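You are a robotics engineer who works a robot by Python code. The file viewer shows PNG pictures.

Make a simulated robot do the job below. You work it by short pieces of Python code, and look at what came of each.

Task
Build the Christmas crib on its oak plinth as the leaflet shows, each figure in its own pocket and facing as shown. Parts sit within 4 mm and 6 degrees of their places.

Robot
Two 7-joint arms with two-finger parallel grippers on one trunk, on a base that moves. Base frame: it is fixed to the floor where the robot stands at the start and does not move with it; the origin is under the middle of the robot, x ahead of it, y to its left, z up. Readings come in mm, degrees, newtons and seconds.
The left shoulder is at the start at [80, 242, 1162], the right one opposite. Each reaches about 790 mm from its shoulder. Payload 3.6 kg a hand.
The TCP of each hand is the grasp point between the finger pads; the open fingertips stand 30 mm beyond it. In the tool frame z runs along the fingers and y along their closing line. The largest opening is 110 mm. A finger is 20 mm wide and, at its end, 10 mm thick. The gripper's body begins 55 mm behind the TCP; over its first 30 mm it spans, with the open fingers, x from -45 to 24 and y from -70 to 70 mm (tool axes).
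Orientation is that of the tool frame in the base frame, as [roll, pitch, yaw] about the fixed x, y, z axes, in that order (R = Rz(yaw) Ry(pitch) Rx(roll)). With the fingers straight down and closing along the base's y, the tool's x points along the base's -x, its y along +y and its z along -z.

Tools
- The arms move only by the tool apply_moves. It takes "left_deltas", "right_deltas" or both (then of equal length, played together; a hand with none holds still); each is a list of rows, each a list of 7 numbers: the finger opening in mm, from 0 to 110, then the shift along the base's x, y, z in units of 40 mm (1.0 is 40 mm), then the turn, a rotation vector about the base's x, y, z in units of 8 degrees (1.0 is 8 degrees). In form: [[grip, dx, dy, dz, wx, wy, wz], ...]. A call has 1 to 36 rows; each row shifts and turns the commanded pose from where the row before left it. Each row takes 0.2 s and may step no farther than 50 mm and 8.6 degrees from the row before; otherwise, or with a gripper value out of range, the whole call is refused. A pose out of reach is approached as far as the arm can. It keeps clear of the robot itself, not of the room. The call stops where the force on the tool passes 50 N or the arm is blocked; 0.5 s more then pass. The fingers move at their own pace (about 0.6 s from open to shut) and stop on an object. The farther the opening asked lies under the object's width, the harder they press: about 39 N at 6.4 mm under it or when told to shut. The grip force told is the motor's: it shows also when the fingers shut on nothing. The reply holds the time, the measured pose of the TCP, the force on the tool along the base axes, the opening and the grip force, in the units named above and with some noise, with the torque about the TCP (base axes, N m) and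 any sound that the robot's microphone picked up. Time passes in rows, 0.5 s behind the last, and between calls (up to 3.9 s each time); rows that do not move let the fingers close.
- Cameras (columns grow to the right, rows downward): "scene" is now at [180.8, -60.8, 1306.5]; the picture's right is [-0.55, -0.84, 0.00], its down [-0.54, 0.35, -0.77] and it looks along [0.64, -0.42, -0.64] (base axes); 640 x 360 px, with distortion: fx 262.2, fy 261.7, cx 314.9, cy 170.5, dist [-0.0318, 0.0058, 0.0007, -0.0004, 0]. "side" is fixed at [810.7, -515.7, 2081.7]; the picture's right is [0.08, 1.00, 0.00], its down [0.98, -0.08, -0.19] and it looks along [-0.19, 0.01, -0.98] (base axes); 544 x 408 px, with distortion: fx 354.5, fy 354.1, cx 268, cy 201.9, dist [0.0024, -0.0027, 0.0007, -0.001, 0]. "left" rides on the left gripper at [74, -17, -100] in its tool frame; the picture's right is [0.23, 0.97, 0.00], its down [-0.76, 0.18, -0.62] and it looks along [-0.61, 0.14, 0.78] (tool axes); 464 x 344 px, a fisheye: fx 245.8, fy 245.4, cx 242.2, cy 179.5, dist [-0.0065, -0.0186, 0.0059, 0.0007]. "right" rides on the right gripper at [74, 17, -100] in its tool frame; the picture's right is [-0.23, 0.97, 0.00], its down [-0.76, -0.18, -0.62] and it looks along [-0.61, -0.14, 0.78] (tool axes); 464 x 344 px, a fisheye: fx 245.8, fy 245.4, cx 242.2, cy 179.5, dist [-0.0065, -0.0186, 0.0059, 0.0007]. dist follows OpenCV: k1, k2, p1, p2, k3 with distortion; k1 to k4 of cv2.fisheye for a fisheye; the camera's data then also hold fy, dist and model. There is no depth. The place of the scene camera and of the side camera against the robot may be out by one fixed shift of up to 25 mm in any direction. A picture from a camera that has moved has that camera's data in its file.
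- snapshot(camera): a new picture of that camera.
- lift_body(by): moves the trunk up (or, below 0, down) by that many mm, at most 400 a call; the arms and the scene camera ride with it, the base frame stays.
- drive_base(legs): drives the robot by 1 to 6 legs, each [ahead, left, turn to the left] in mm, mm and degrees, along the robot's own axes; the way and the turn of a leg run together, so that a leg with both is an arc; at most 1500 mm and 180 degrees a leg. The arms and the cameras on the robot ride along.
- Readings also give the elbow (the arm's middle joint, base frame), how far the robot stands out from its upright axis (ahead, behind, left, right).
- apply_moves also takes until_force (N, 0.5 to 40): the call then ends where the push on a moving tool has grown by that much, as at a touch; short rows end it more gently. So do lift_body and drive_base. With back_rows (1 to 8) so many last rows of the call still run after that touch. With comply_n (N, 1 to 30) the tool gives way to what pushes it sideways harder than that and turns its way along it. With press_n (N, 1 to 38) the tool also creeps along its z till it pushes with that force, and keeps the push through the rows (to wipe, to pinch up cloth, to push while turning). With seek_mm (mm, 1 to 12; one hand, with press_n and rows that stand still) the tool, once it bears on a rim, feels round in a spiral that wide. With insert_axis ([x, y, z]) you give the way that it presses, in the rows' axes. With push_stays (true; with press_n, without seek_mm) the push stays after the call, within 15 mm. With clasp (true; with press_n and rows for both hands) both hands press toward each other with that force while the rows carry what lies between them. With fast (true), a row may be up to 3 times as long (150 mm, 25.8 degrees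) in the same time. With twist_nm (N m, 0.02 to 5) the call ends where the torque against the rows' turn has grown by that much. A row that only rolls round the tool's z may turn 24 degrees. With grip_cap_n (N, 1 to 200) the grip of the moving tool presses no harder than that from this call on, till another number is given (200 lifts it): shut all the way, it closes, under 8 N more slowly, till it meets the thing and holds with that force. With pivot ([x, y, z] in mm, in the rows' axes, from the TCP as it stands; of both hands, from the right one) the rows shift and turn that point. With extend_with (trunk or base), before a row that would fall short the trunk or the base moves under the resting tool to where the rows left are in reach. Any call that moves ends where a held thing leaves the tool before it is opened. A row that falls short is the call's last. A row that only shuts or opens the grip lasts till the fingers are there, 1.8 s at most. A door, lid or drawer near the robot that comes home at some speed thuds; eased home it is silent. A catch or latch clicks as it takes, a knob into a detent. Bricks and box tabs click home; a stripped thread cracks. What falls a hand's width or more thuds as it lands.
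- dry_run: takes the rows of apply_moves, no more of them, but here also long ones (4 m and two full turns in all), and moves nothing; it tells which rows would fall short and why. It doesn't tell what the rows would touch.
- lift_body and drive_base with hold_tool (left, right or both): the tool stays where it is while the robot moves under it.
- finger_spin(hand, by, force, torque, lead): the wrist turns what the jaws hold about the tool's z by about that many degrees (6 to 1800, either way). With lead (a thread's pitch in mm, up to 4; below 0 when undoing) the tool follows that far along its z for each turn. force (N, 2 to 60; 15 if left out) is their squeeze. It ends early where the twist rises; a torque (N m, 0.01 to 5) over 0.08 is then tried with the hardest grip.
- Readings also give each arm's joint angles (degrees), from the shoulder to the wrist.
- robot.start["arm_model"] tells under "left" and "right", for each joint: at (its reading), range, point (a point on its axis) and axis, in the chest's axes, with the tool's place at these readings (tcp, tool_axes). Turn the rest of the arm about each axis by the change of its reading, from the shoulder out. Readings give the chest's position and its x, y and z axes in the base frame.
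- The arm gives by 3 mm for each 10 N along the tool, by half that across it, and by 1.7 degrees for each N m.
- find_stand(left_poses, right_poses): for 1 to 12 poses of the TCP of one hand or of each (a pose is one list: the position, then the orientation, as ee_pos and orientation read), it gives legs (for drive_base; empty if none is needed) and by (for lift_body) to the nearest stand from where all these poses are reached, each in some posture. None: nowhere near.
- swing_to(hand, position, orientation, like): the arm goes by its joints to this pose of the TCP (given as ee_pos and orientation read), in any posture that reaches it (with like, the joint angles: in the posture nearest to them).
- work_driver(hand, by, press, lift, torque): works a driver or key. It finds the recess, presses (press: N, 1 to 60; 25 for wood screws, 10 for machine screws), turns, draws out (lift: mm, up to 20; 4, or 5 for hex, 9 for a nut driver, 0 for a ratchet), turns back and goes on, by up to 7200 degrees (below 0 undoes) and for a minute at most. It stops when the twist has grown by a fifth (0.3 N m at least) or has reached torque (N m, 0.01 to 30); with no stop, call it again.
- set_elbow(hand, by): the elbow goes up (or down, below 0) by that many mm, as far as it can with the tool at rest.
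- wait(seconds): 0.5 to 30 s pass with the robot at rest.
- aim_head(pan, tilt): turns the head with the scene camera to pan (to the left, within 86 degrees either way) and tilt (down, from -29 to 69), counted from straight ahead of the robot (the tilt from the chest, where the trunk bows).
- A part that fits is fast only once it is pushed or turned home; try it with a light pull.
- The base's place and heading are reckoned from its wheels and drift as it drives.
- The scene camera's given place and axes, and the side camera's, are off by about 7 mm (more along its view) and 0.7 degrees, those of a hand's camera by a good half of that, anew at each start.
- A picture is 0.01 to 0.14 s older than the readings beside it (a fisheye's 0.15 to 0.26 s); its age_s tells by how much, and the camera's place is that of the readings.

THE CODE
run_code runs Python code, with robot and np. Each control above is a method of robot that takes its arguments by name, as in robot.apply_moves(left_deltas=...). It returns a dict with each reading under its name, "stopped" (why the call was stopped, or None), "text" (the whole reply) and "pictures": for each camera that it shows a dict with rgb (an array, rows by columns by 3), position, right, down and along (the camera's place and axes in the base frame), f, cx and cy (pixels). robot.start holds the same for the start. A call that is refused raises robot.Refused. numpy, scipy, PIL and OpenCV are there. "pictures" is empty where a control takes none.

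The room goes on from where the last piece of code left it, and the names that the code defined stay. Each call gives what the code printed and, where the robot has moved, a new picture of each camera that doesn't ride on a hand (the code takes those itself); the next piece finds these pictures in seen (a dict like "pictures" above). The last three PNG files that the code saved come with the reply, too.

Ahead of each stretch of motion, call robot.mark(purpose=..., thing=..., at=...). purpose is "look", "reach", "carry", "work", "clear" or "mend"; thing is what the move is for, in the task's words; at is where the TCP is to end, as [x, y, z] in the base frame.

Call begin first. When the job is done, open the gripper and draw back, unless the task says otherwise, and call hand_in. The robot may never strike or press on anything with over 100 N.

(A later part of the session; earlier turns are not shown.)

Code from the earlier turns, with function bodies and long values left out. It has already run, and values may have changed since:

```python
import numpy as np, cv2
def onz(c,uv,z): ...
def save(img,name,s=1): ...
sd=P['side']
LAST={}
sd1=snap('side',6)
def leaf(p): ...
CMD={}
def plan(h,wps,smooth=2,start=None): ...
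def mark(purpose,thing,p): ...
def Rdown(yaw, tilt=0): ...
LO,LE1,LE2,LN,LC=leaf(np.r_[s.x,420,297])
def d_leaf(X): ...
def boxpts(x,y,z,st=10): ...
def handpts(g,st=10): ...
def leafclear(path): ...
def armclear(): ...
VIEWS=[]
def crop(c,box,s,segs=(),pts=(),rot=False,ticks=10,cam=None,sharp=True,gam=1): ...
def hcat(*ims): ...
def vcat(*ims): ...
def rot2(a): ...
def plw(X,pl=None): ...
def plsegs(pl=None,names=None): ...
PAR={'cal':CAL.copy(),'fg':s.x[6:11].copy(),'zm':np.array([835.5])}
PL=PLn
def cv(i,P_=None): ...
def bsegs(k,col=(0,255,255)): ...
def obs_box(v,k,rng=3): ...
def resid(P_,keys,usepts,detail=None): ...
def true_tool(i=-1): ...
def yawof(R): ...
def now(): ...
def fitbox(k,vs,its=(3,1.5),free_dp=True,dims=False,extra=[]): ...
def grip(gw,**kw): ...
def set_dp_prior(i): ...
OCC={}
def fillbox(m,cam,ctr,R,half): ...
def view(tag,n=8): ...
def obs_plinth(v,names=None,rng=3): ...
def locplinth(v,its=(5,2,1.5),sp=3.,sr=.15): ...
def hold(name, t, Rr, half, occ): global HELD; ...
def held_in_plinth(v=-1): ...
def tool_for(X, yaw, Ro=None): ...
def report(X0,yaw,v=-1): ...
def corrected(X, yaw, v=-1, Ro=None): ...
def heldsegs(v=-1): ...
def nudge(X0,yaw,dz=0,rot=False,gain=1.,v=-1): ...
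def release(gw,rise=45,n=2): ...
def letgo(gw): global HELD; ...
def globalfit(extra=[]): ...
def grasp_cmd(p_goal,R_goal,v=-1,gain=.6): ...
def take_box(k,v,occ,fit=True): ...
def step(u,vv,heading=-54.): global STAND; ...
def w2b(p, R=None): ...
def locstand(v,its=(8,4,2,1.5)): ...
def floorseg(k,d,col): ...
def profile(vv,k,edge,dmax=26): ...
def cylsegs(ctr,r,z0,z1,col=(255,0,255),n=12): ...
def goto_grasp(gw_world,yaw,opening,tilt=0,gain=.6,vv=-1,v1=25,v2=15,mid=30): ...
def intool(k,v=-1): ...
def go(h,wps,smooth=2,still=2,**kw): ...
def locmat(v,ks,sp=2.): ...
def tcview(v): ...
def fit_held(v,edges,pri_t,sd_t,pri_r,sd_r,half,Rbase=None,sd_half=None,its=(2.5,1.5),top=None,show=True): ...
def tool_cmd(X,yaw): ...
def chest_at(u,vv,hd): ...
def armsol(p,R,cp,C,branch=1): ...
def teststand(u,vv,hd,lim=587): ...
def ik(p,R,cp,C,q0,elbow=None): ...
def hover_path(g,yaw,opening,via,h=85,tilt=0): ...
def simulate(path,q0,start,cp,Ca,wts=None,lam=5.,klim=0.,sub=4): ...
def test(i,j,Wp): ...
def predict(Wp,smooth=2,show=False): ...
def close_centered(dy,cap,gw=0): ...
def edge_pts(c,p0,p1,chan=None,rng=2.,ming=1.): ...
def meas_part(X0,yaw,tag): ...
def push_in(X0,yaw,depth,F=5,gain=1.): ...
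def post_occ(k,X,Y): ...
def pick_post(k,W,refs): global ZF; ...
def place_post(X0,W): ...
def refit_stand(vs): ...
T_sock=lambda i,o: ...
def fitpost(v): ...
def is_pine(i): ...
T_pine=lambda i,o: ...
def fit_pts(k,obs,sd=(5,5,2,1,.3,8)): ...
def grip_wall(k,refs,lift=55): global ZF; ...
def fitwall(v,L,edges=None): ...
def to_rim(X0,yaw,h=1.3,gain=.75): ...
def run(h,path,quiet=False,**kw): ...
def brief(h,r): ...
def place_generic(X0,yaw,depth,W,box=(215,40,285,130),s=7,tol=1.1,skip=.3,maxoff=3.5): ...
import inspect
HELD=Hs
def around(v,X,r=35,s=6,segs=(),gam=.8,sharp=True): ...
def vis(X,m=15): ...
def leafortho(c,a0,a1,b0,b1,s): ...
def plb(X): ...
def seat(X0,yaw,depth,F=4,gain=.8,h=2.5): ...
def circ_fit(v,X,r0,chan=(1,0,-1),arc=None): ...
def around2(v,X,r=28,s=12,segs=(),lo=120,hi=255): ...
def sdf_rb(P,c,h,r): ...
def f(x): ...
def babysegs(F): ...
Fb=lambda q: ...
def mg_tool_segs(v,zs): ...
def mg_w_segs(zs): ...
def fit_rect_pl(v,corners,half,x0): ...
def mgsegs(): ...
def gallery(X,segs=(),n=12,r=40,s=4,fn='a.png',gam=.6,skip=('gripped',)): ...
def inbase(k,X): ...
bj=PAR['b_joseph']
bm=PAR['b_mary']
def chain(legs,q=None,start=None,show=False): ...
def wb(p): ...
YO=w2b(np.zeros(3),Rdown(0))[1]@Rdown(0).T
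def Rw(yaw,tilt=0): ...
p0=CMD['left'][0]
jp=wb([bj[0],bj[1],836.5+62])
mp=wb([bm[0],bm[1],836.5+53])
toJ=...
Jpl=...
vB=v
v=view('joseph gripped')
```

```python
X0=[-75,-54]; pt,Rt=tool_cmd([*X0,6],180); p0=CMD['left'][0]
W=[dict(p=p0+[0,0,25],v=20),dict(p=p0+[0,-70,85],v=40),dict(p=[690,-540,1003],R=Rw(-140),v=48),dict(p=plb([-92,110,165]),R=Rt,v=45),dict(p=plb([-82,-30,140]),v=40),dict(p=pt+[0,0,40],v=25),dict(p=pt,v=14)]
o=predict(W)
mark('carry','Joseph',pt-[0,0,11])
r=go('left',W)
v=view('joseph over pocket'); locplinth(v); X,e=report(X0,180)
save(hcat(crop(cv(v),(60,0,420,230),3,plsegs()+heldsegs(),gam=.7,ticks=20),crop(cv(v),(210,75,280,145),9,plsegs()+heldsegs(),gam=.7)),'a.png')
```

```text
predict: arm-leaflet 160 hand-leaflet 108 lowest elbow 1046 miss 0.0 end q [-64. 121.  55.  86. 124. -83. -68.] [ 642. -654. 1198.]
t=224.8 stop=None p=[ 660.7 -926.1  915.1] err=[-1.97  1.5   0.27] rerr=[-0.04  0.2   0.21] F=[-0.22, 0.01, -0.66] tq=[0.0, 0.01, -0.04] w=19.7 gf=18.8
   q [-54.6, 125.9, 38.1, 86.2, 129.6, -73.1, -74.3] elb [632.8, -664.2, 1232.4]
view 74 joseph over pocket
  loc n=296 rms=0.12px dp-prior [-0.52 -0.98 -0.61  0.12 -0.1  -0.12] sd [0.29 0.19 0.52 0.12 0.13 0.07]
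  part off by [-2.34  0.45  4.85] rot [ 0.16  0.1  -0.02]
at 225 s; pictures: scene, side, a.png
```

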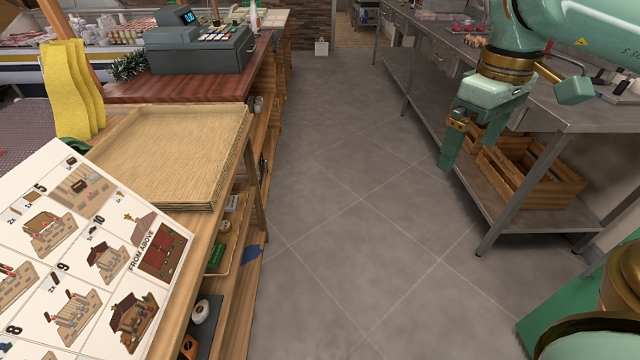

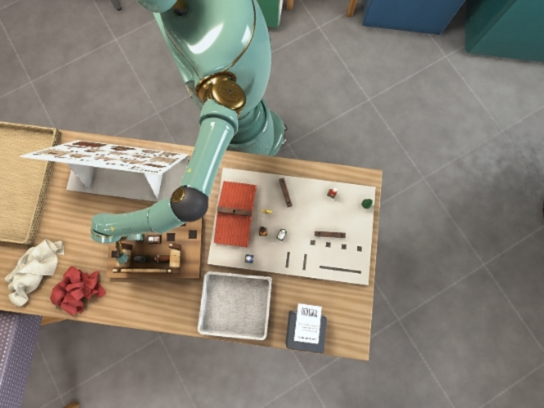

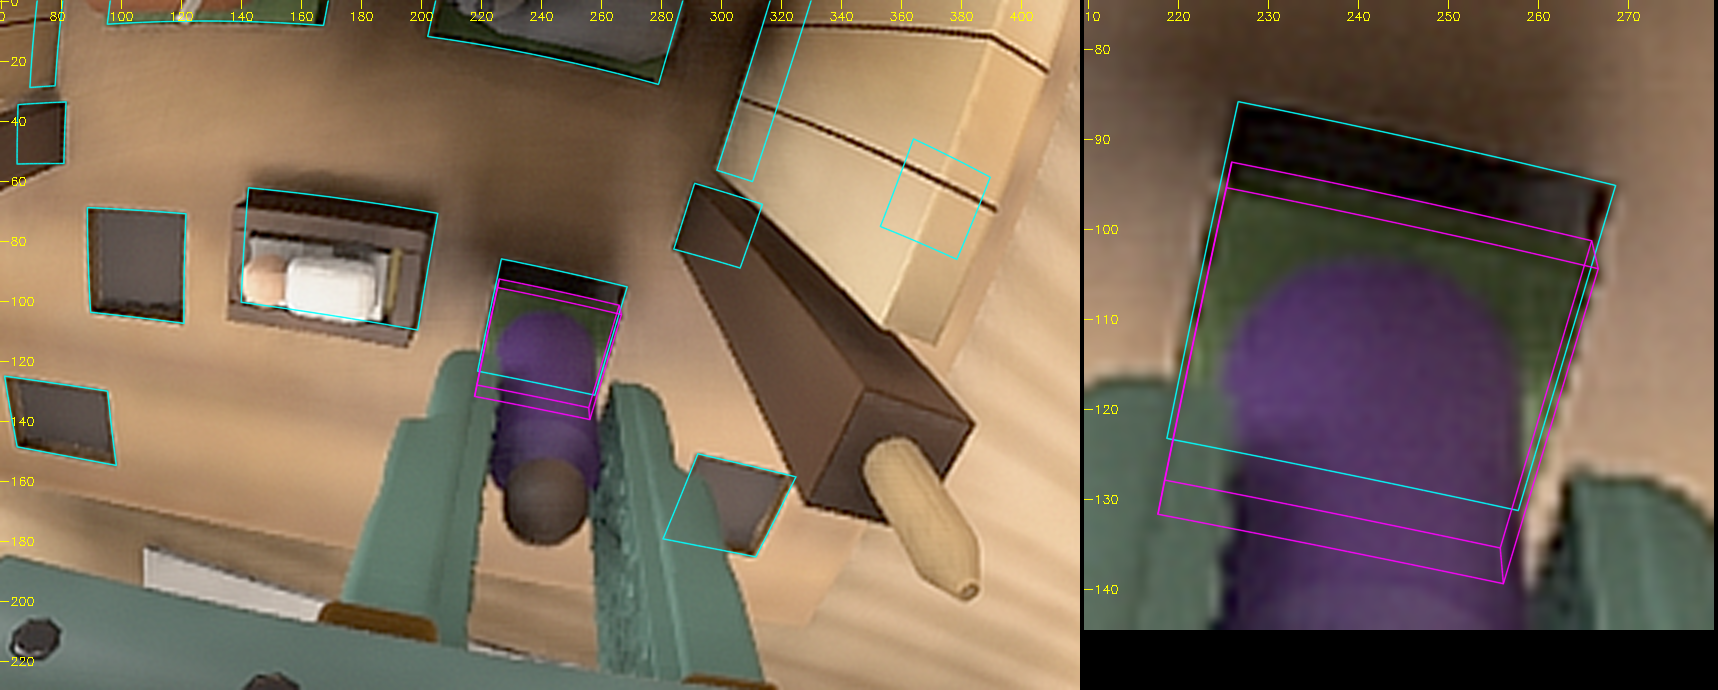

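```python
X,e=to_rim(X0,180,h=1.5,gain=.7)
im=crop(cv(len(VIEWS)-1),(210,75,280,145),9,plsegs()+heldsegs(),gam=.6)
if np.abs(X[:2]-X0).max()<1.2: X,e=push_in(X0,180,5,F=3,gain=.55)
save(hcat(im,crop(cv(len(VIEWS)-1),(210,75,280,145),9,plsegs()+heldsegs(),gam=.6)),'a.png')
```

```text
t=225.7 stop=None p=[ 663.6 -927.   912.6] err=[-0.68  1.04  1.12] rerr=[-0.04  0.2   0.2 ] F=[-0.16, -0.15, -0.14] tq=[-0.04, 0.02, 0.04] w=19.7 gf=18.7
   q [-55.2, 126.1, 38.4, 85.4, 129.7, -72.9, -74.9] elb [630.2, -672.0, 1231.6]
view 75 at rim
  loc n=287 rms=0.10px dp-prior [-0.26 -1.43 -1.52  0.21 -0.07 -0.08] sd [0.32 0.2  0.74 0.17 0.13 0.09]
  part off by [ 0.49 -0.44  2.47] rot [0.25 0.15 0.12]
t=227.4 stop=stopped in row 5 (left hand): the force on the tool changed by as much as was asked; the commanded pose now lies on the row's line, as far along as th p=[ 662.8 -927.   904.8] err=[-1.23  0.77  5.19] rerr=[-0.04  0.2   0.2 ] F=[-0.7, 0.0, -0.2] tq=[-0.04, -0.01, 0.01] w=19.7 gf=19.0
   q [-56.3, 126.2, 38.3, 85.3, 129.0, -71.6, -75.2] elb [630.6, -671.1, 1227.4]
view 76 down
  loc n=292 rms=0.10px dp-prior [ 0.25 -1.38 -1.85  0.21 -0.05 -0.05] sd [0.3  0.2  0.71 0.16 0.12 0.09]
  part off by [-0.11  0.19 -6.16] rot [0.29 0.18 0.07]
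at 227 s; pictures: scene, side, a.png
```

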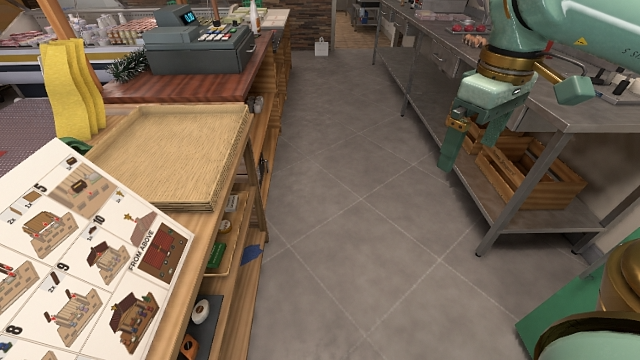

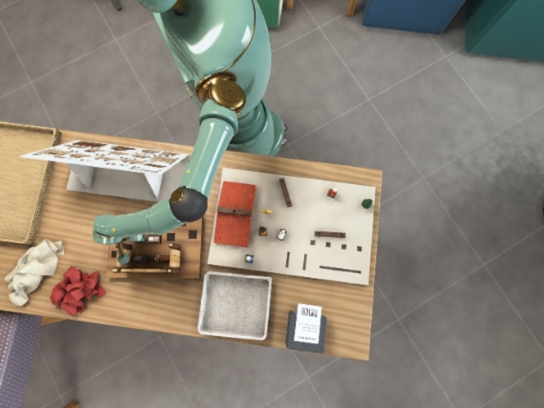

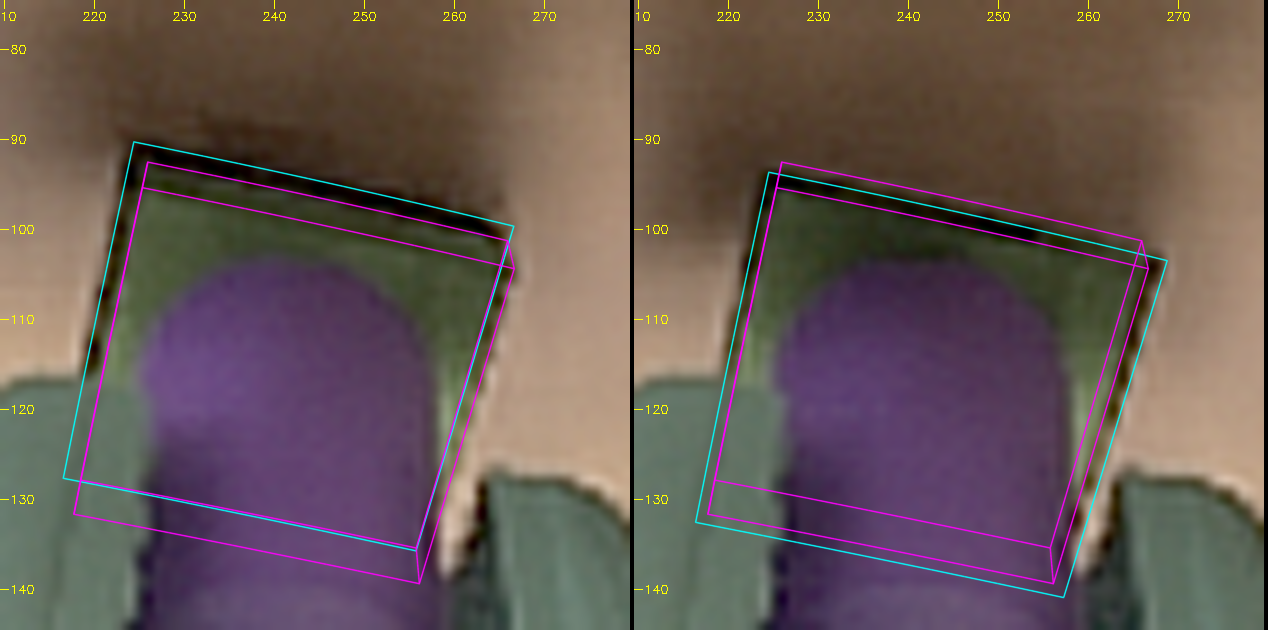

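```python
ims=[]
for v in (42,50,1,52):
    im=crop(cv(v),(0,0,464,230),1.7,bsegs('mary'),ticks=20); ims.append(im)
save(vcat(hcat(*ims[:2]),hcat(*ims[2:])),'a.png')
sdv=seen['side']; print(type(sd),type(sd1))
save(cv2.resize(sdv['rgb'][230:350,180:300],None,fx=7,fy=7,interpolation=cv2.INTER_CUBIC),'b.png')
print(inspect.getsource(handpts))
```

```text
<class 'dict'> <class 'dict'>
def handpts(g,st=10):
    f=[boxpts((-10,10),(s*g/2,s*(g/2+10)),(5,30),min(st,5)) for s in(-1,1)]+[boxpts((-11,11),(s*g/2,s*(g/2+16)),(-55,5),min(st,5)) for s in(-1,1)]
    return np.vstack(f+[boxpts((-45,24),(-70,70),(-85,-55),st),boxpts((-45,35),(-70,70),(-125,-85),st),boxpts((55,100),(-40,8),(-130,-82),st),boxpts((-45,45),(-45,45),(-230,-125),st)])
at 227 s; pictures: a.png, b.png
```

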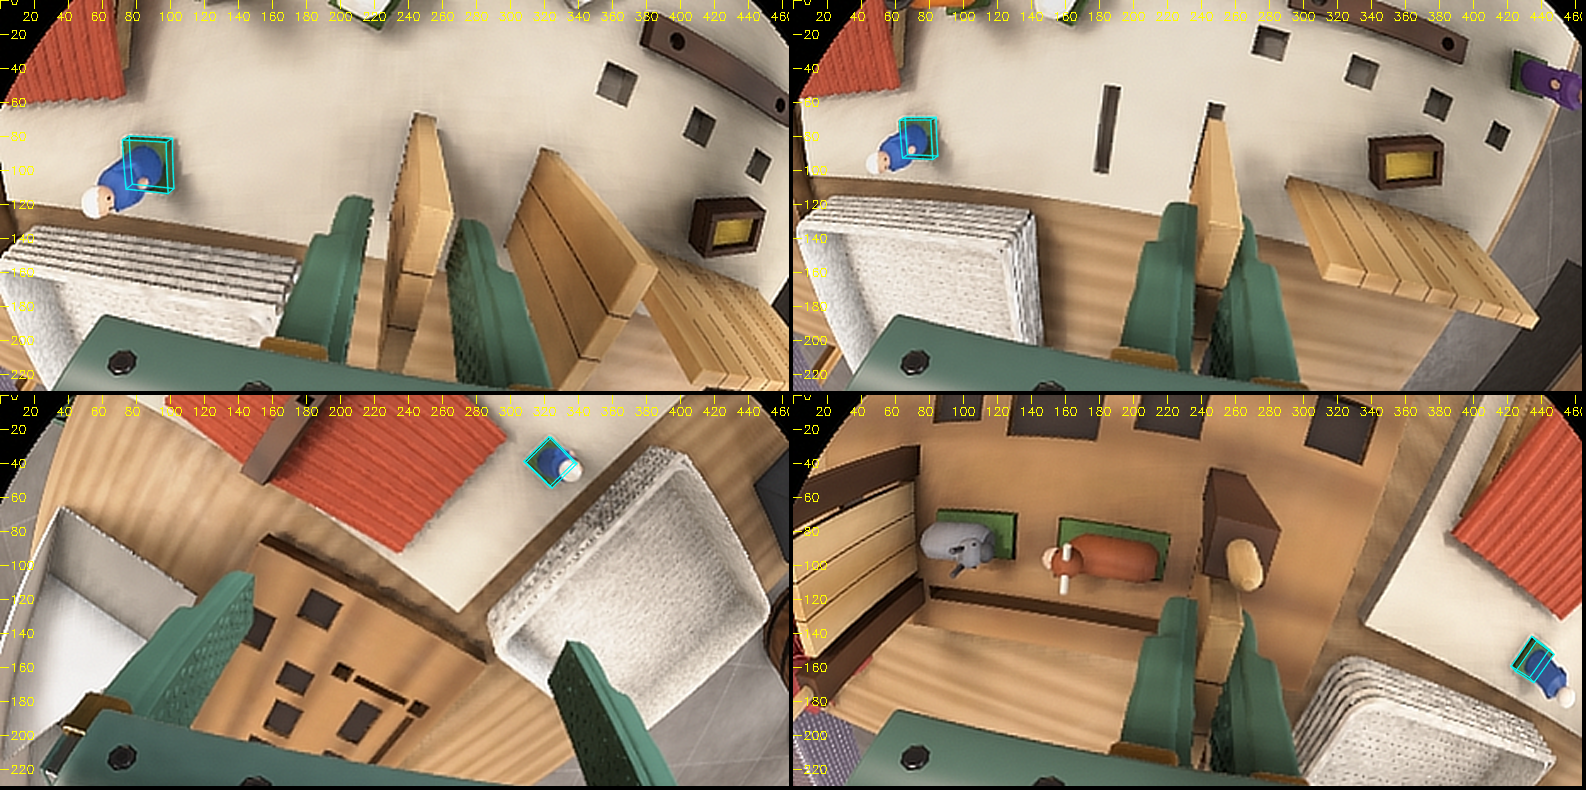

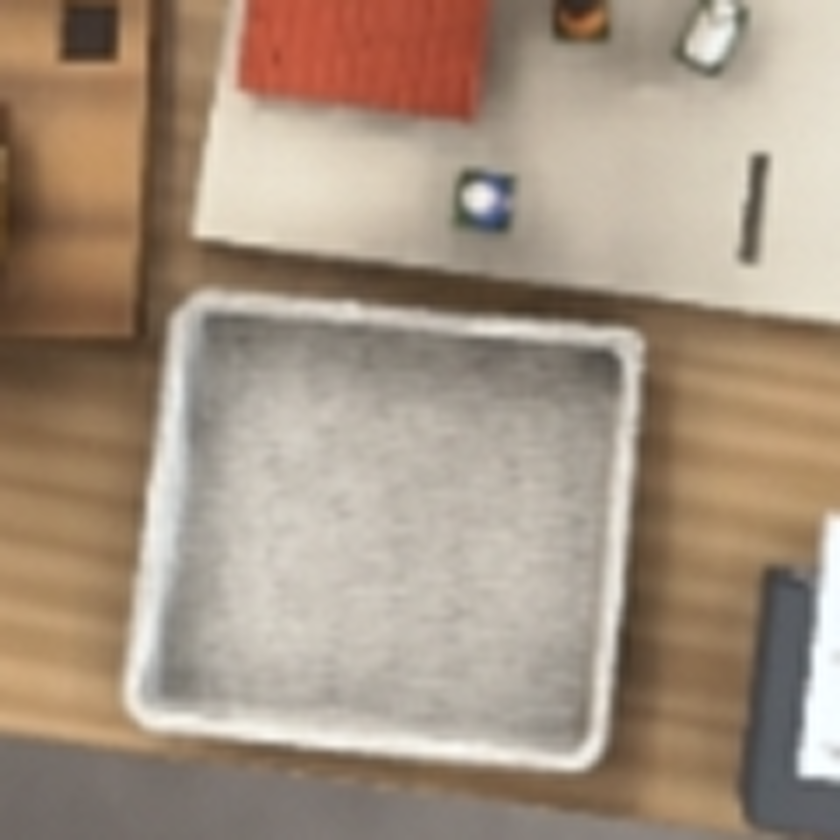

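```python
for z in (860,875,890,905):
    print(z,[np.round(onz(cv(v),np.array([q],float),z)[0][:2]).tolist() for v,q in ((42,(60,160)),(42,(140,178)),(50,(60,131)),(50,(115,137)),(1,(350,83)),(52,(400,190)))])
p0=CMD['left'][0]
Rg=Rdown(bm[2]-180,18); mp,mR=w2b(np.array([bm[0],bm[1],836.5+30])-22*Rg[:,2],Rg); print(mp)
toM=[dict(p=p0+[0,0,30],v=20,g=34),dict(p=plb([-78,-50,122]),v=30),dict(p=plb([-90,-5,150]),v=38),dict(p=plb([-88,135,150]),R=Rw(-135,8),g=38,v=45),dict(p=mp+[-12,-25,75],R=mR,g=40,v=40),dict(p=mp+[0,0,45],v=25),dict(p=mp,v=16)]
o=predict(toM,show=True)
def plinth_obst():
    B=[((sx*40,sy*85,50),(8,8,50)) for sx in(-1,1) for sy in(-1,1)]+[((sx*40,sy*85,109),(4,4,9)) for sx in(-1,1) for sy in(-1,1)]
    B+=[((0,85,46),(27,4,46)),((0,-85,46),(27,4,46)),((40,0,46),(4,72,46)),((-67,0,13),(14,22,14)),((1,38,20),(13,28,21)),((1,-38,22),(13,25,25))]
    return B+EXTRA
EXTRA=[((-75,-54,33),(13,13,34))]
def d_plinth(Pw,B=None):
    X=(Pw-PL[:3])@rot2(PL[3]); d=np.full(len(X),1e3)
    for c_,h_ in (B or plinth_obst()):
        q=np.abs(X-c_)-h_; d=np.minimum(d,np.linalg.norm(np.maximum(q,0),axis=1)+np.minimum(q.max(1),0))
    return d
OFF=wb([700,-880,0])-[700,-880,0]
def pclear(Wp,start=None,held=True):
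    out=[]
    for p,R,g in plan('left',Wp,2,start=start):
        H=handpts(g if g>0 else LAST['left_grip_width'],5); dd=[d_plinth(p-OFF+H@R.T).min()]
        if held and HELD: dd.append(min(d_plinth(p-OFF+(c_+boxpts((-h[0],h[0]),(-h[1],h[1]),(-h[2],h[2]),4)@Rr.T)@R.T).min() for c_,Rr,h in HELD['occ']))
        out.append(dd)
    out=np.array(out); print('  clearance hand',np.round(out[:,0]).astype(int).tolist())
    if out.shape[1]>1: print('  clearance part',np.round(out[:,1]).astype(int).tolist())
pclear(toM,start=(p0,CMD['left'][1],32),held=False)
```

```text
860 [[816.0, -591.0], [835.0, -505.0], [816.0, -577.0], [829.0, -498.0], [818.0, -580.0], [808.0, -602.0]]
875 [[806.0, -575.0], [823.0, -497.0], [809.0, -562.0], [821.0, -488.0], [810.0, -579.0], [797.0, -618.0]]
890 [[796.0, -559.0], [811.0, -489.0], [802.0, -547.0], [813.0, -479.0], [802.0, -579.0], [786.0, -635.0]]
905 [[785.0, -543.0], [799.0, -481.0], [795.0, -532.0], [805.0, -469.0], [794.0, -579.0], [776.0, -652.0]]
[ 764.15 -543.45  887.42]
[-56. 126.  38.  86. 129. -72. -75.] [ 632. -669. 1229.] 0.0 162
[-53. 126.  38.  86. 131. -75. -74.] [ 632. -665. 1236.] 0.0 167
[-49. 125.  38.  88. 132. -78. -73.] [ 632. -656. 1246.] 0.0 174
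[-43. 122.  36.  92. 133. -82. -70.] [ 634. -634. 1256.] 0.0 181
[-37. 117.  33.  98. 132. -86. -65.] [ 638. -603. 1257.] 0.0 184
[-30. 112.  30. 103. 132. -89. -59.] [ 641. -573. 1250.] 0.0 184
[-25. 107.  27. 105. 131. -93. -50.] [ 643. -546. 1236.] 0.0 185
[-17. 100.  23. 108. 131. -98. -41.] [ 643. -519. 1212.] 0.0 187
[  -9.   90.   22.  111.  131. -110.  -29.] [ 641. -494. 1167.] 0.0 190
[ -10.   80.   30.  113.  134. -124.  -15.] [ 632. -477. 1118.] 0.0 195
[ -15.   73.   40.  115.  137. -132.   -5.] [ 620. -461. 1092.] 0.0 205
[ -20.   67.   49.  115.  138. -138.    1.] [ 604. -441. 1070.] 0.0 224
[ -24.   61.   57.  114.  139. -142.    2.] [ 584. -422. 1050.] 0.0 253
[ -26.   56.   63.  111.  139. -144.    3.] [ 566. -407. 1034.] 0.0 267
[ -27.   52.   69.  107.  138. -146.    2.] [ 550. -397. 1022.] 0.0 269
[ -27.   49.   73.  103.  137. -147.    1.] [ 539. -392. 1013.] 0.0 269
[ -25.   47.   74.   99.  135. -149.   -2.] [ 532. -393. 1002.] 0.0 269
[ -23.   45.   74.   96.  132. -150.   -5.] [ 527. -399.  990.] 0.0 268
[ -20.   43.   73.   94.  129. -151.   -7.] [ 523. -407.  978.] 0.0 267
[ -16.   41.   72.   94.  126. -152.   -9.] [ 518. -416.  966.] 0.0 265
[ -14.   39.   72.   93.  123. -153.  -11.] [ 515. -424.  958.] 0.0 264
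[ -13.   39.   72.   93.  122. -153.  -11.] [ 514. -427.  955.] 0.0 263
  predict: arm-leaflet 162 hand-leaflet 94 lowest elbow 955 miss 0.0 end q [ -13.   39.   72.   93.  122. -153.  -11.] [ 514. -427.  955.]
  clearance hand [3, 4, 6, 27, 47, 54, 46, 45, 32, 22, 27, 40, 68, 104, 142, 178, 203, 213, 214, 212, 211, 211]
at 227 s; pictures: none, as the robot has not moved
```

```python
mark('clear','Joseph',p0+[0,0,60])
letgo(32)
OCC['joseph']=[(np.array([-75,-54,33.]),np.eye(3),np.array([13,13,35.]))]
v=view('joseph released'); vJ=v
mark('reach','Mary',mp)
r=go('left',toM)
v=view('at mary'); fitbox('mary',[v]); intool('mary')
save(hcat(crop(cv(v),(100,0,400,230),3,bsegs('mary'),ticks=20),crop(cv(vJ),(195,80,295,190),6.3,[],gam=.7)),'a.png')
```

```text
t=228.0 stop=None p=[ 663.8 -928.   903.3] err=[-0.23 -0.23 -1.5 ] rerr=[-0.04  0.2   0.2 ] F=[-0.34, 0.0, 0.26] tq=[-0.03, -0.03, 0.01] w=31.6 gf=0.0
   q [-56.5, 126.3, 38.3, 85.0, 129.1, -71.5, -75.3] elb [633.6, -671.1, 1226.0]
view 77 joseph released
t=232.9 stop=None p=[ 763.9 -543.5  884.5] err=[-0.25 -0.05 -2.92] rerr=[-0.11  0.5   0.02] F=[-0.09, -0.1, -0.43] tq=[0.02, -0.03, 0.01] w=40.4 gf=0.0
   q [-22.3, 41.4, 69.8, 92.5, 118.7, -137.3, -19.6] elb [513.0, -399.9, 977.9]
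view 78 at mary
mary [ 761.64 -550.73   78.84   28.01   27.85    6.46] [100] {(78, 'b_mary'): [(1, 4, -0.08, 0.11), (3, 3, 0.0, 0.2), (4, 4, -0.5, 0.01), (6, 42, -0.1, 0.25), (9, 16, -0.15, 0.13), (10, 31, -0.15, 0.17)]}
  underside in tool [ 9.77 -0.02 47.69] rot [ 28.42  -0.66 177.22] tcp [ 763.13 -545.28  884.87]
at 233 s; pictures: scene, side, a.png
```

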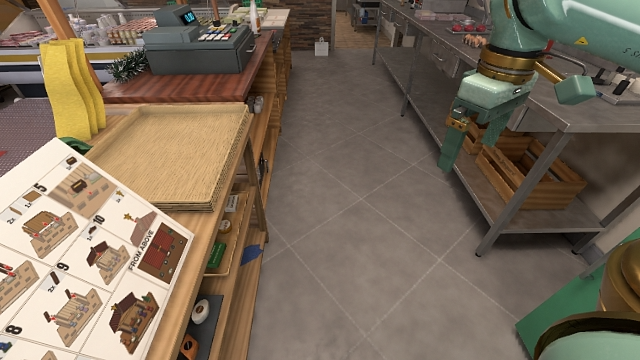

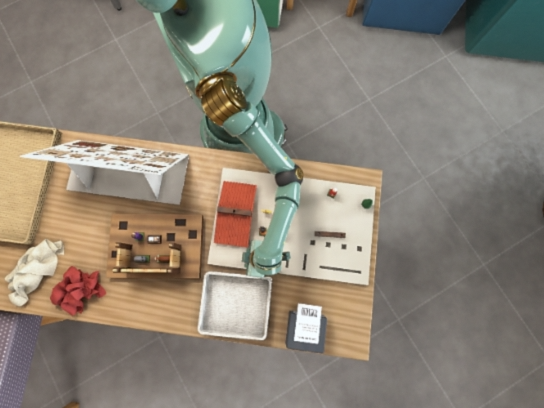

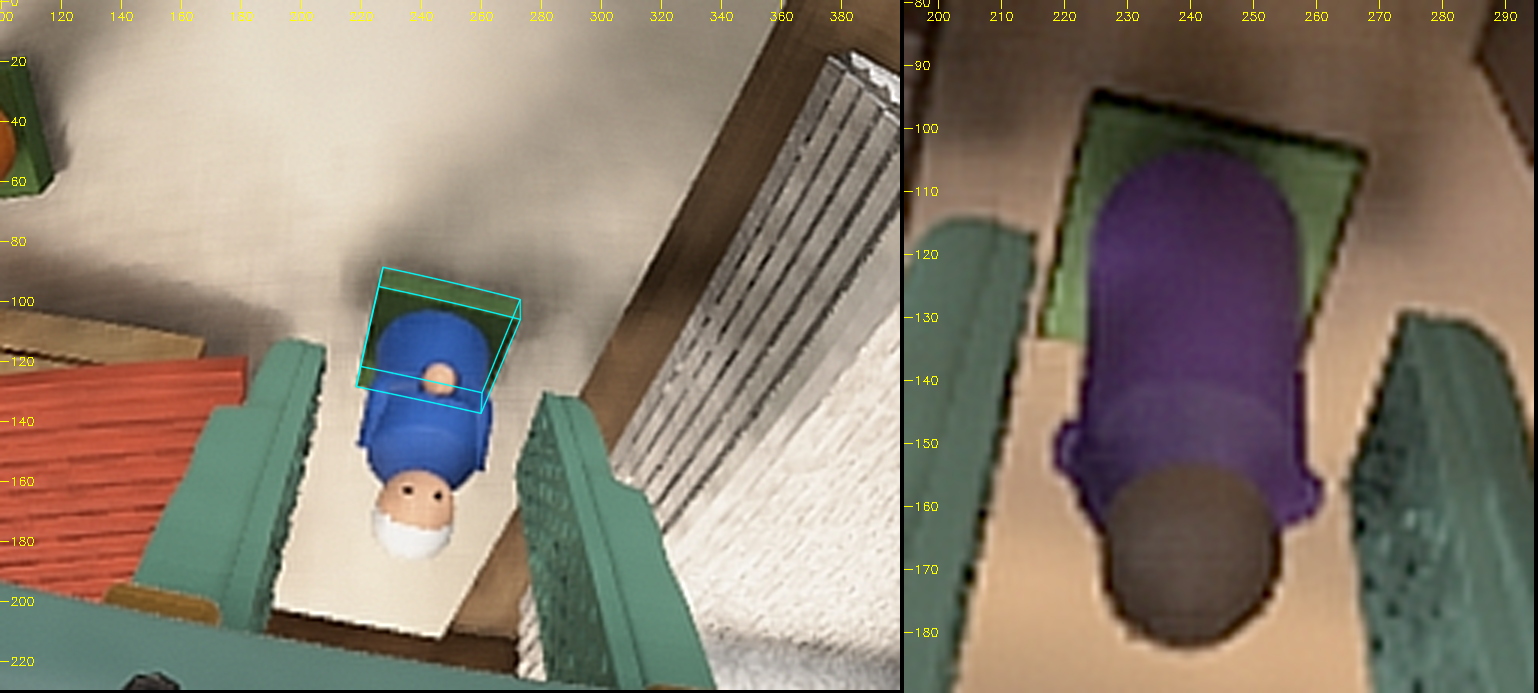

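```python
r=close_centered(0.,20)
v=view('mary gripped',12)
PAR['b_mary'][3:6]=[27.8,27.8,6]
for vv in (v-1,v):
    locmat(vv,['shepherd','sheep'])
    PAR['b_mary'][:3]=[762,-551,79]; fitbox('mary',[vv]); intool('mary',vv)
take_box('mary',v,[([0,0,3],[15,15,4]),([0,0,30],[13,14,28])],fit=False)
save(hcat(crop(cv(v),(205,80,285,170),9,heldsegs(),gam=.6),crop(cv(v),(0,0,160,180),4.5,bsegs('shepherd')+bsegs('sheep'),gam=.7)),'a.png')
```

```text
t=234.3 stop=None p=[ 764.7 -543.3  885.9] err=[ 0.55  0.15 -1.52] rerr=[-0.09  0.6  -0.02] F=[-0.02, -0.22, 0.03] tq=[0.04, -0.01, 0.03] w=20.2 gf=18.8
   q [-22.4, 41.6, 69.8, 92.4, 118.8, -137.3, -19.6] elb [515.9, -400.8, 978.6]
view 79 mary gripped
  locmat 78 [32, 0] [ 1.36  0.18  0.87  0.    0.   -0.08] sd [0.44 0.5  0.39]
mary [ 762.98 -551.1    78.72   27.8    27.85    6.01] [96] {(78, 'b_mary'): [(4, 3, -0.69, 0.01), (5, 3, 0.33, 0.08), (6, 42, -0.11, 0.26), (9, 17, 0.24, 0.13), (11, 31, -0.22, 0.17)]}
  underside in tool [ 9.52  0.06 48.69] rot [ 28.42  -0.66 177.18] tcp [ 764.5  -545.1   885.74]
  locmat 79 [33, 0] [ 0.66  0.44 -0.71  0.   -0.    0.  ] sd [0.42 0.49 0.37]
mary [ 763.11 -551.45   79.37   27.8    27.86    6.01] [70] {(79, 'b_mary'): [(5, 3, 0.0, 0.1), (6, 34, 0.02, 0.21), (9, 15, 0.18, 0.15), (11, 18, -0.16, 0.18)]}
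  underside in tool [ 8.68  0.27 47.8 ] rot [ -28.4     0.93 -177.71] tcp [ 764.57 -544.96  884.64]
held mary [ 8.68  0.27 47.8 ] [ -28.4     0.93 -177.71]
at 234 s; pictures: scene, side, a.png
```

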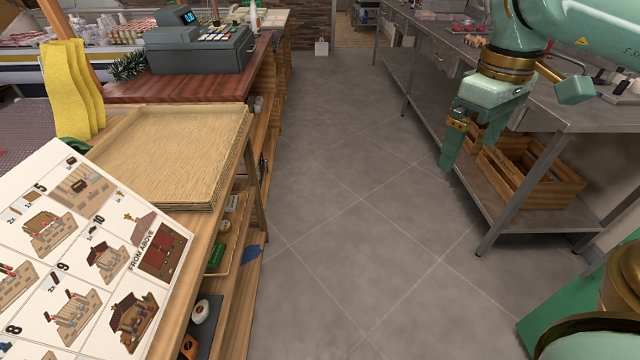

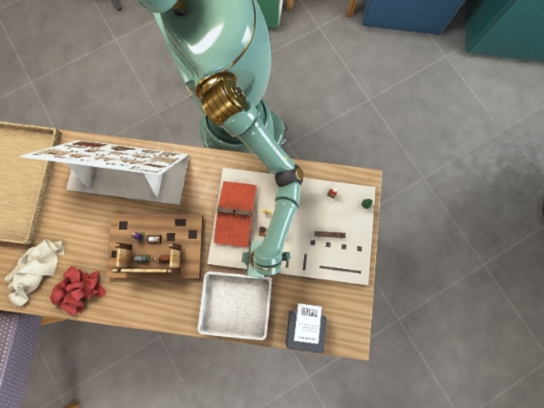

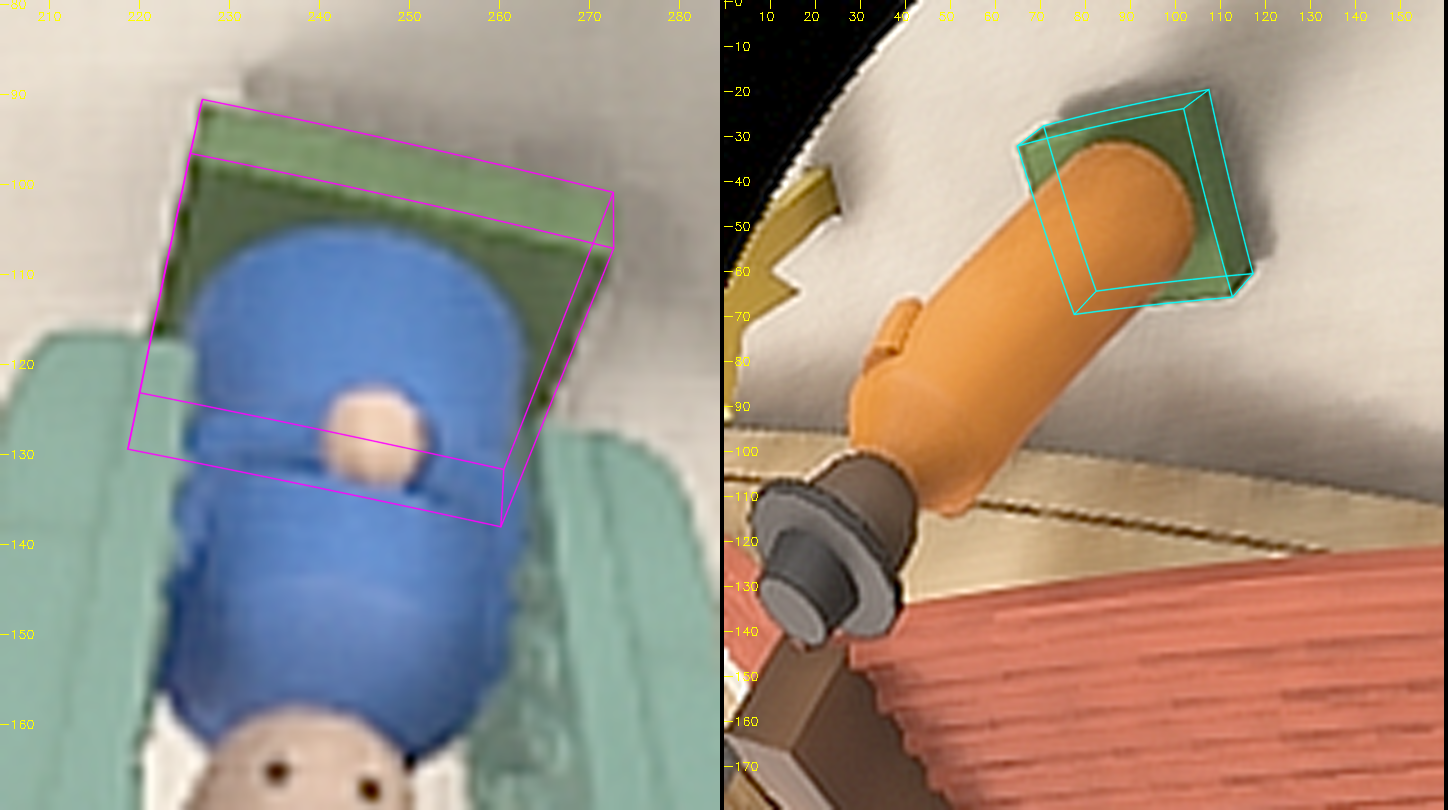

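```python
X0=[-75,54]; pt,Rt=tool_cmd([*X0,5],180); p0=CMD['left'][0]; print(pt)
W=[dict(p=p0+[0,0,25],v=20),dict(p=p0+[-15,-35,90],v=38),dict(p=plb([-88,150,160]),R=Rw(-35,18),v=40),dict(p=plb([-90,65,135]),R=Rt,v=35),dict(p=pt+[0,0,40],v=25),dict(p=pt,v=14)]
o=predict(W); pclear(W+[dict(p=pt-[0,0,12],v=6)])
```

```text
[ 663.73 -819.06  898.44]
  predict: arm-leaflet 104 hand-leaflet 14 lowest elbow 980 miss 0.0 end q [-64.  99.  55. 117.  92. -90. 133.] [ 651. -541. 1170.]
  clearance hand [211, 210, 205, 193, 175, 155, 135, 116, 98, 83, 69, 57, 45, 34, 28, 23, 20, 17, 15, 14, 12, 12, 12, 11]
  clearance part [221, 219, 208, 191, 172, 152, 133, 113, 95, 78, 63, 50, 36, 25, 20, 19, 17, 15, 15, 15, 15, 15, 15, 15]
at 234 s; pictures: none, as the robot has not moved
```

```python
def lclear(Wp,start=None):
    out=[]
    for p,R,g in plan('left',Wp,2,start=start):
        H=handpts(g,8); d=d_leaf(p+H@R.T); i=d.argmin(); out.append((int(round(d[i])),np.round(H[i]).astype(int).tolist()))
    print('  leaflet',[o[0] for o in out],'worst',min(out),'end',out[-1])
for q in leaf(PAR['leaf'])[4] if 'leaf' in PAR else []: print(q)
lclear(W)
print([np.round((x-PL[:3])@rot2(PL[3])) for x in (LO,LO+420*LE1,LO+297*LE2,LO+420*LE1+297*LE2)])
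W=[dict(p=p0+[0,0,25],v=20),dict(p=p0+[-15,-35,82],v=38),dict(p=plb([-82,175,128]),R=Rw(-50,18),v=40),dict(p=plb([-88,95,112]),R=Rw(-15,18),v=35),dict(p=pt+[-2,4,42],R=Rt,v=25),dict(p=pt+[0,0,25],v=20),dict(p=pt,v=14)]
o=predict(W); pclear(W); lclear(W)
```

```text
  leaflet [315, 308, 290, 265, 239, 215, 194, 174, 158, 139, 115, 87, 68, 44, 14, 23, 35, 49, 57, 53, 50, 48] worst (14, [100, -40, -130]) end (48, [45, 29, -230])
[array([-389.,  101.,  -13.]), array([-443., -315.,  -13.]), array([-242.,   82.,  244.]), array([-295., -334.,  244.])]
  predict: arm-leaflet 105 hand-leaflet 35 lowest elbow 980 miss 0.0 end q [-55. 101.  44. 117.  92. -87. 133.] [ 651. -545. 1180.]
  clearance hand [211, 210, 204, 193, 174, 153, 132, 112, 94, 77, 62, 48, 36, 27, 24, 18, 17, 16, 14, 12, 12]
  clearance part [221, 219, 208, 191, 171, 151, 130, 111, 93, 76, 61, 47, 33, 24, 19, 16, 14, 15, 15, 15, 15]
  leaflet [316, 309, 291, 265, 240, 215, 192, 170, 151, 132, 109, 87, 70, 60, 35, 38, 48, 56, 53, 50, 48] worst (35, [100, -40, -130]) end (48, [45, 29, -230])
at 234 s; pictures: none, as the robot has not moved
```

```python
W=[dict(p=p0+[0,0,25],v=20),dict(p=p0+[-12,-35,78],v=38),dict(p=plb([-76,180,112]),R=Rw(-58,16),v=40),dict(p=plb([-83,100,94]),R=Rw(-22,17),v=35),dict(p=pt+[0,3,30],R=Rt,v=25),dict(p=pt+[0,0,20],v=20),dict(p=pt,v=12)]
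o=predict(W); pclear(W); lclear(W)
if leafclear(plan('left',W))>42:
    mark('carry','Mary',pt-[0,0,11])
    r=go('left',W)
    v=view('mary over pocket'); locplinth(v); X,e=report(X0,180); print('arm clear',armclear())
    save(hcat(crop(cv(v),(60,0,420,230),3,plsegs()+heldsegs(),gam=.7,ticks=20),crop(cv(v),(210,70,285,145),9,plsegs()+heldsegs(),gam=.7)),'a.png')
```

```text
predict: arm-leaflet 105 hand-leaflet 46 lowest elbow 980 miss 0.0 end q [-48. 102.  36. 117.  92. -85. 133.] [ 650. -549. 1190.]
  clearance hand [211, 210, 203, 191, 169, 145, 122, 101, 81, 64, 49, 36, 26, 21, 15, 14, 15, 13, 12, 12]
  clearance part [221, 219, 207, 189, 167, 143, 121, 100, 80, 63, 48, 34, 23, 16, 12, 12, 13, 15, 15, 15]
  leaflet [316, 309, 291, 265, 237, 210, 184, 160, 139, 120, 102, 85, 75, 56, 46, 54, 56, 52, 49, 48] worst (46, [100, -40, -130]) end (48, [45, 29, -230])
t=239.1 stop=None p=[ 662.8 -816.7  896.1] err=[-0.93  2.36 -2.34] rerr=[-0.46  0.09  0.02] F=[0.09, 0.06, -0.27] tq=[0.02, 0.01, 0.02] w=20.2 gf=19.2
   q [-46.2, 102.0, 34.5, 117.4, 91.6, -84.8, 133.3] elb [651.4, -546.9, 1190.3]
view 80 mary over pocket
  loc n=394 rms=0.14px dp-prior [-0.11 -0.55 -0.   -0.2   0.06 -0.11] sd [0.12 0.1  0.09 0.06 0.13 0.05]
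  part off by [-0.72  0.81  4.36] rot [-0.59  0.15  0.03]
arm clear (np.float64(234.31843079751818), np.float64(103.39493725078084))
at 239 s; pictures: scene, side, a.png
```

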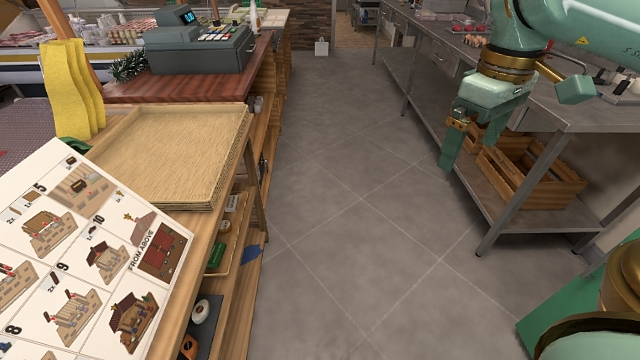

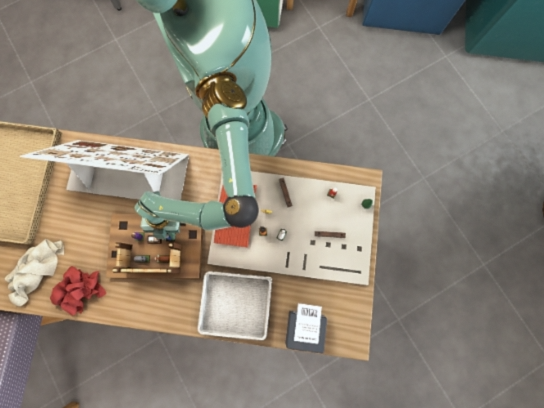

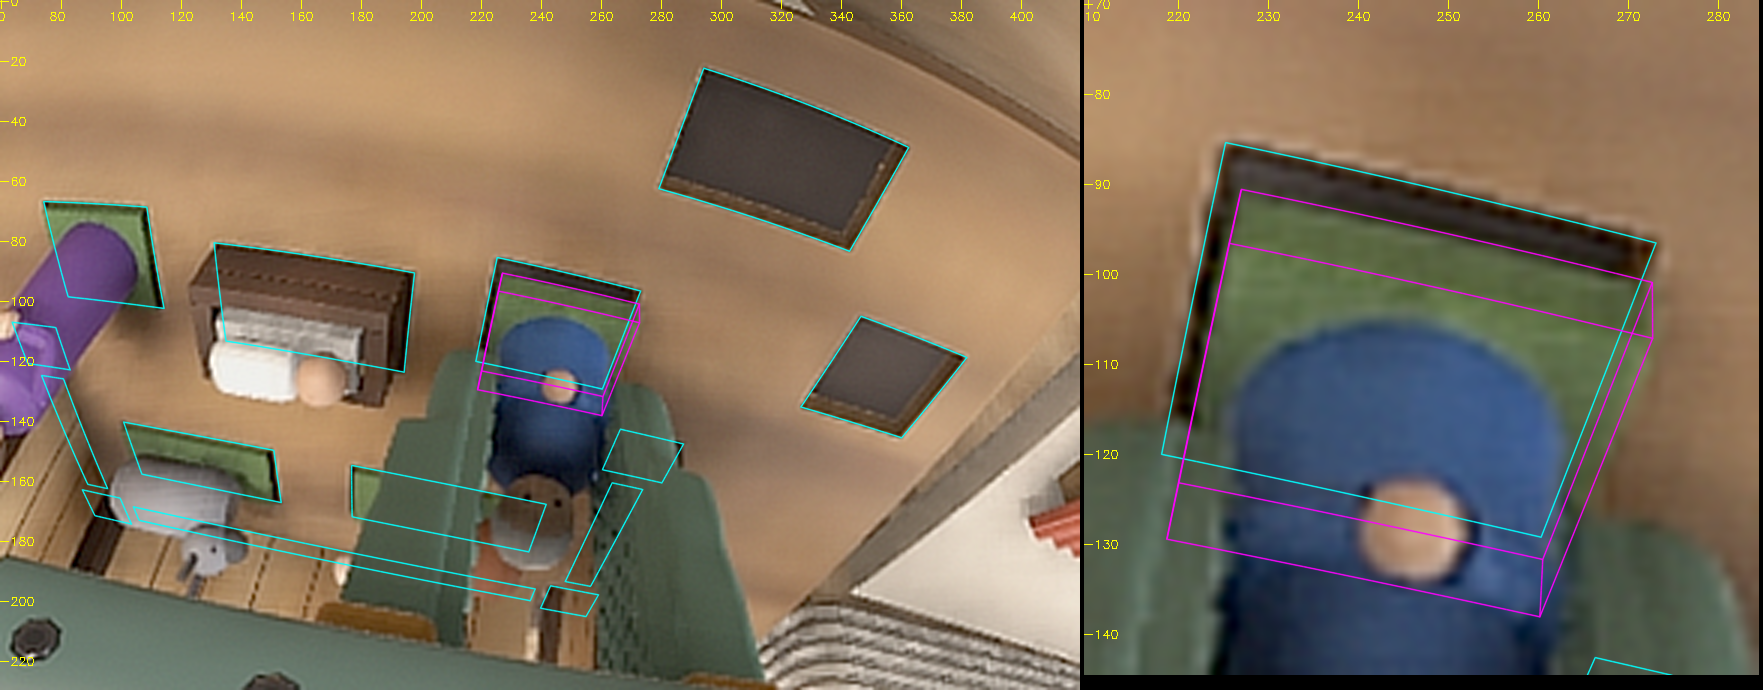

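```python
X,e=seat(X0,180,5,F=3,gain=.6,h=2.)
v=len(VIEWS)-1
save(hcat(crop(cv(v),(210,70,285,145),9,plsegs()+heldsegs(),gam=.6),crop(cv(v),(210,70,285,145),9,[],gam=.6)),'a.png')
```

```text
t=240.8 stop=stopped in row 6 (left hand): the force on the tool changed by as much as was asked; the commanded pose now lies on the row's line, as far along as th p=[ 663.8 -819.1  889.3] err=[-0.33  0.48  4.22] rerr=[-0.46  0.09  0.03] F=[0.0, -0.4, -0.5] tq=[0.03, 0.0, 0.01] w=20.2 gf=19.6
   q [-47.5, 102.9, 33.9, 116.7, 90.3, -82.6, 133.2] elb [648.4, -552.5, 1187.9]
view 81 down
  loc n=405 rms=0.14px dp-prior [ 0.52  0.27 -0.99 -0.16  0.03 -0.1 ] sd [0.1  0.09 0.09 0.06 0.12 0.04]
  part off by [ 0.44 -0.45 -4.65] rot [-0.58  0.18 -0.02]
at 241 s; pictures: scene, side, a.png
```

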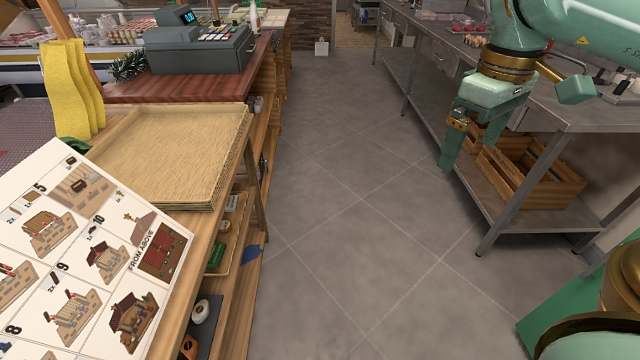

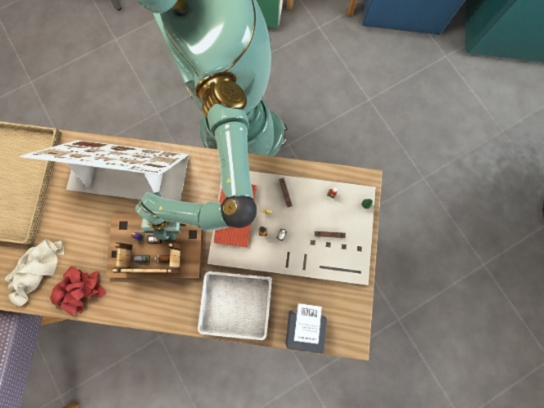

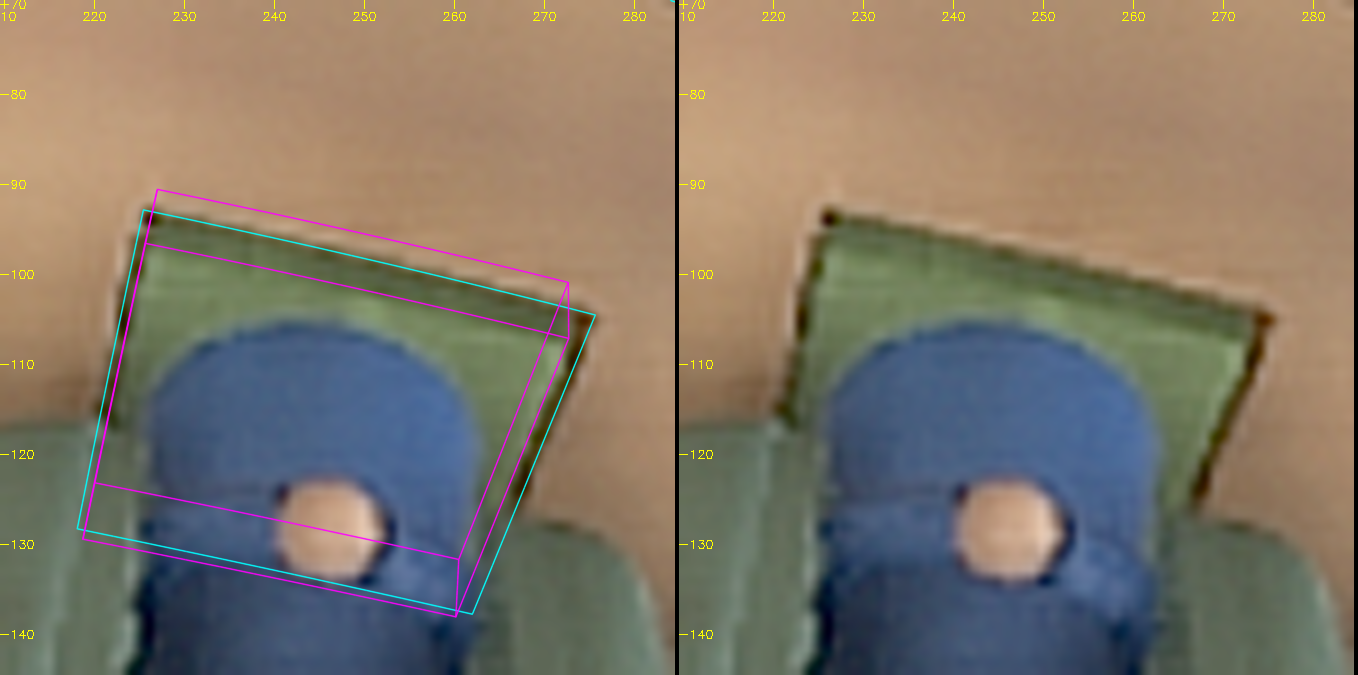

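```python
PAR['b_beam2'][5]=9.5
fitbox('beam2',[60,65,66,32,27,72],dims=True,free_dp=False)
print(PAR['b_beam1'])
b=PAR['b_beam2']; zt=836.5+b[5]; u=np.array([np.cos(np.radians(b[2])),np.sin(np.radians(b[2]))])
S=bsegs('beam2')+cylsegs(b[:2]+40*u,4.5,zt,zt,n=20)+cylsegs(b[:2]-40*u,4.5,zt,zt,n=20)
ims=[around(v,np.r_[b[:2]+s*40*u,zt],22,10,S,gam=.6) for v,s in((60,-1),(65,1),(65,-1),(60,1),(32,1),(27,1))]
save(vcat(hcat(*ims[:3]),hcat(*ims[3:])),'a.png')
for nm,X in dict(BL=(40,85),FL=(-40,85),BR=(40,-85),FR=(-40,-85)).items():
    print(nm,[(x[0],x[2]) for x in vis(plw(np.array([*X,118.])),8) if x[0]>=39])
```

```text
beam2 [ 697.16 -263.69  -97.15  107.36   17.64    9.61] [201, 315, 314, 303, 309, 69] {(60, 'b_beam2'): [(0, 5, -0.06, 0.03), (2, 4, -0.14, 0.05), (5, 7, -0.22, 0.05), (7, 19, -0.14, 0.08), (9, 138, -0.16, 0.14), (10, 28, -0.32, 0.15)], (65, 'b_beam2'): [(0, 7, 0.07, 0.04), (3, 22, -0.29, 0.12), (4, 4, -0.27, 0.1), (7, 5, -0.01, 0.02), (8, 126, -0.26, 0.09), (11, 151, -0.06, 0.1)], (66, 'b_beam2'): [(0, 7, 0.08, 0.05), (3, 22, -0.28, 0.12), (4, 3, -0.32, 0.06), (7, 5, 0.05, 0.09), (8, 126, -0.25, 0.09), (11, 151, -0.05, 0.1)], (32, 'b_beam2'): [(3, 18, 0.12, 0.12), (4, 3, 0.37, 0.08), (7, 18, -0.0, 0.09), (8, 131, 0.48, 0.09), (11, 133, 0.33, 0.19)], (27, 'b_beam2'): [(3, 19, 0.9, 0.07), (7, 20, 0.87, 0.1), (8, 134, 0.49, 0.11), (11, 136, 0.37, 0.19)], (72, 'b_beam2'): [(1, 5, -0.21, 0.05), (2, 17, -0.05, 0.15), (8, 28, -0.08, 0.13), (11, 19, 0.04, 0.12)]}
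[ 536.44 -407.13   12.18  107.17   17.89    8.65]
BL [(57, 83), (58, 78), (59, 60)]
FL [(39, 117), (40, 113), (51, 88), (52, 85), (53, 68), (58, 100), (59, 87)]
BR []
FR [(45, 87), (46, 82), (47, 65), (74, 72)]
at 241 s; pictures: a.png
```

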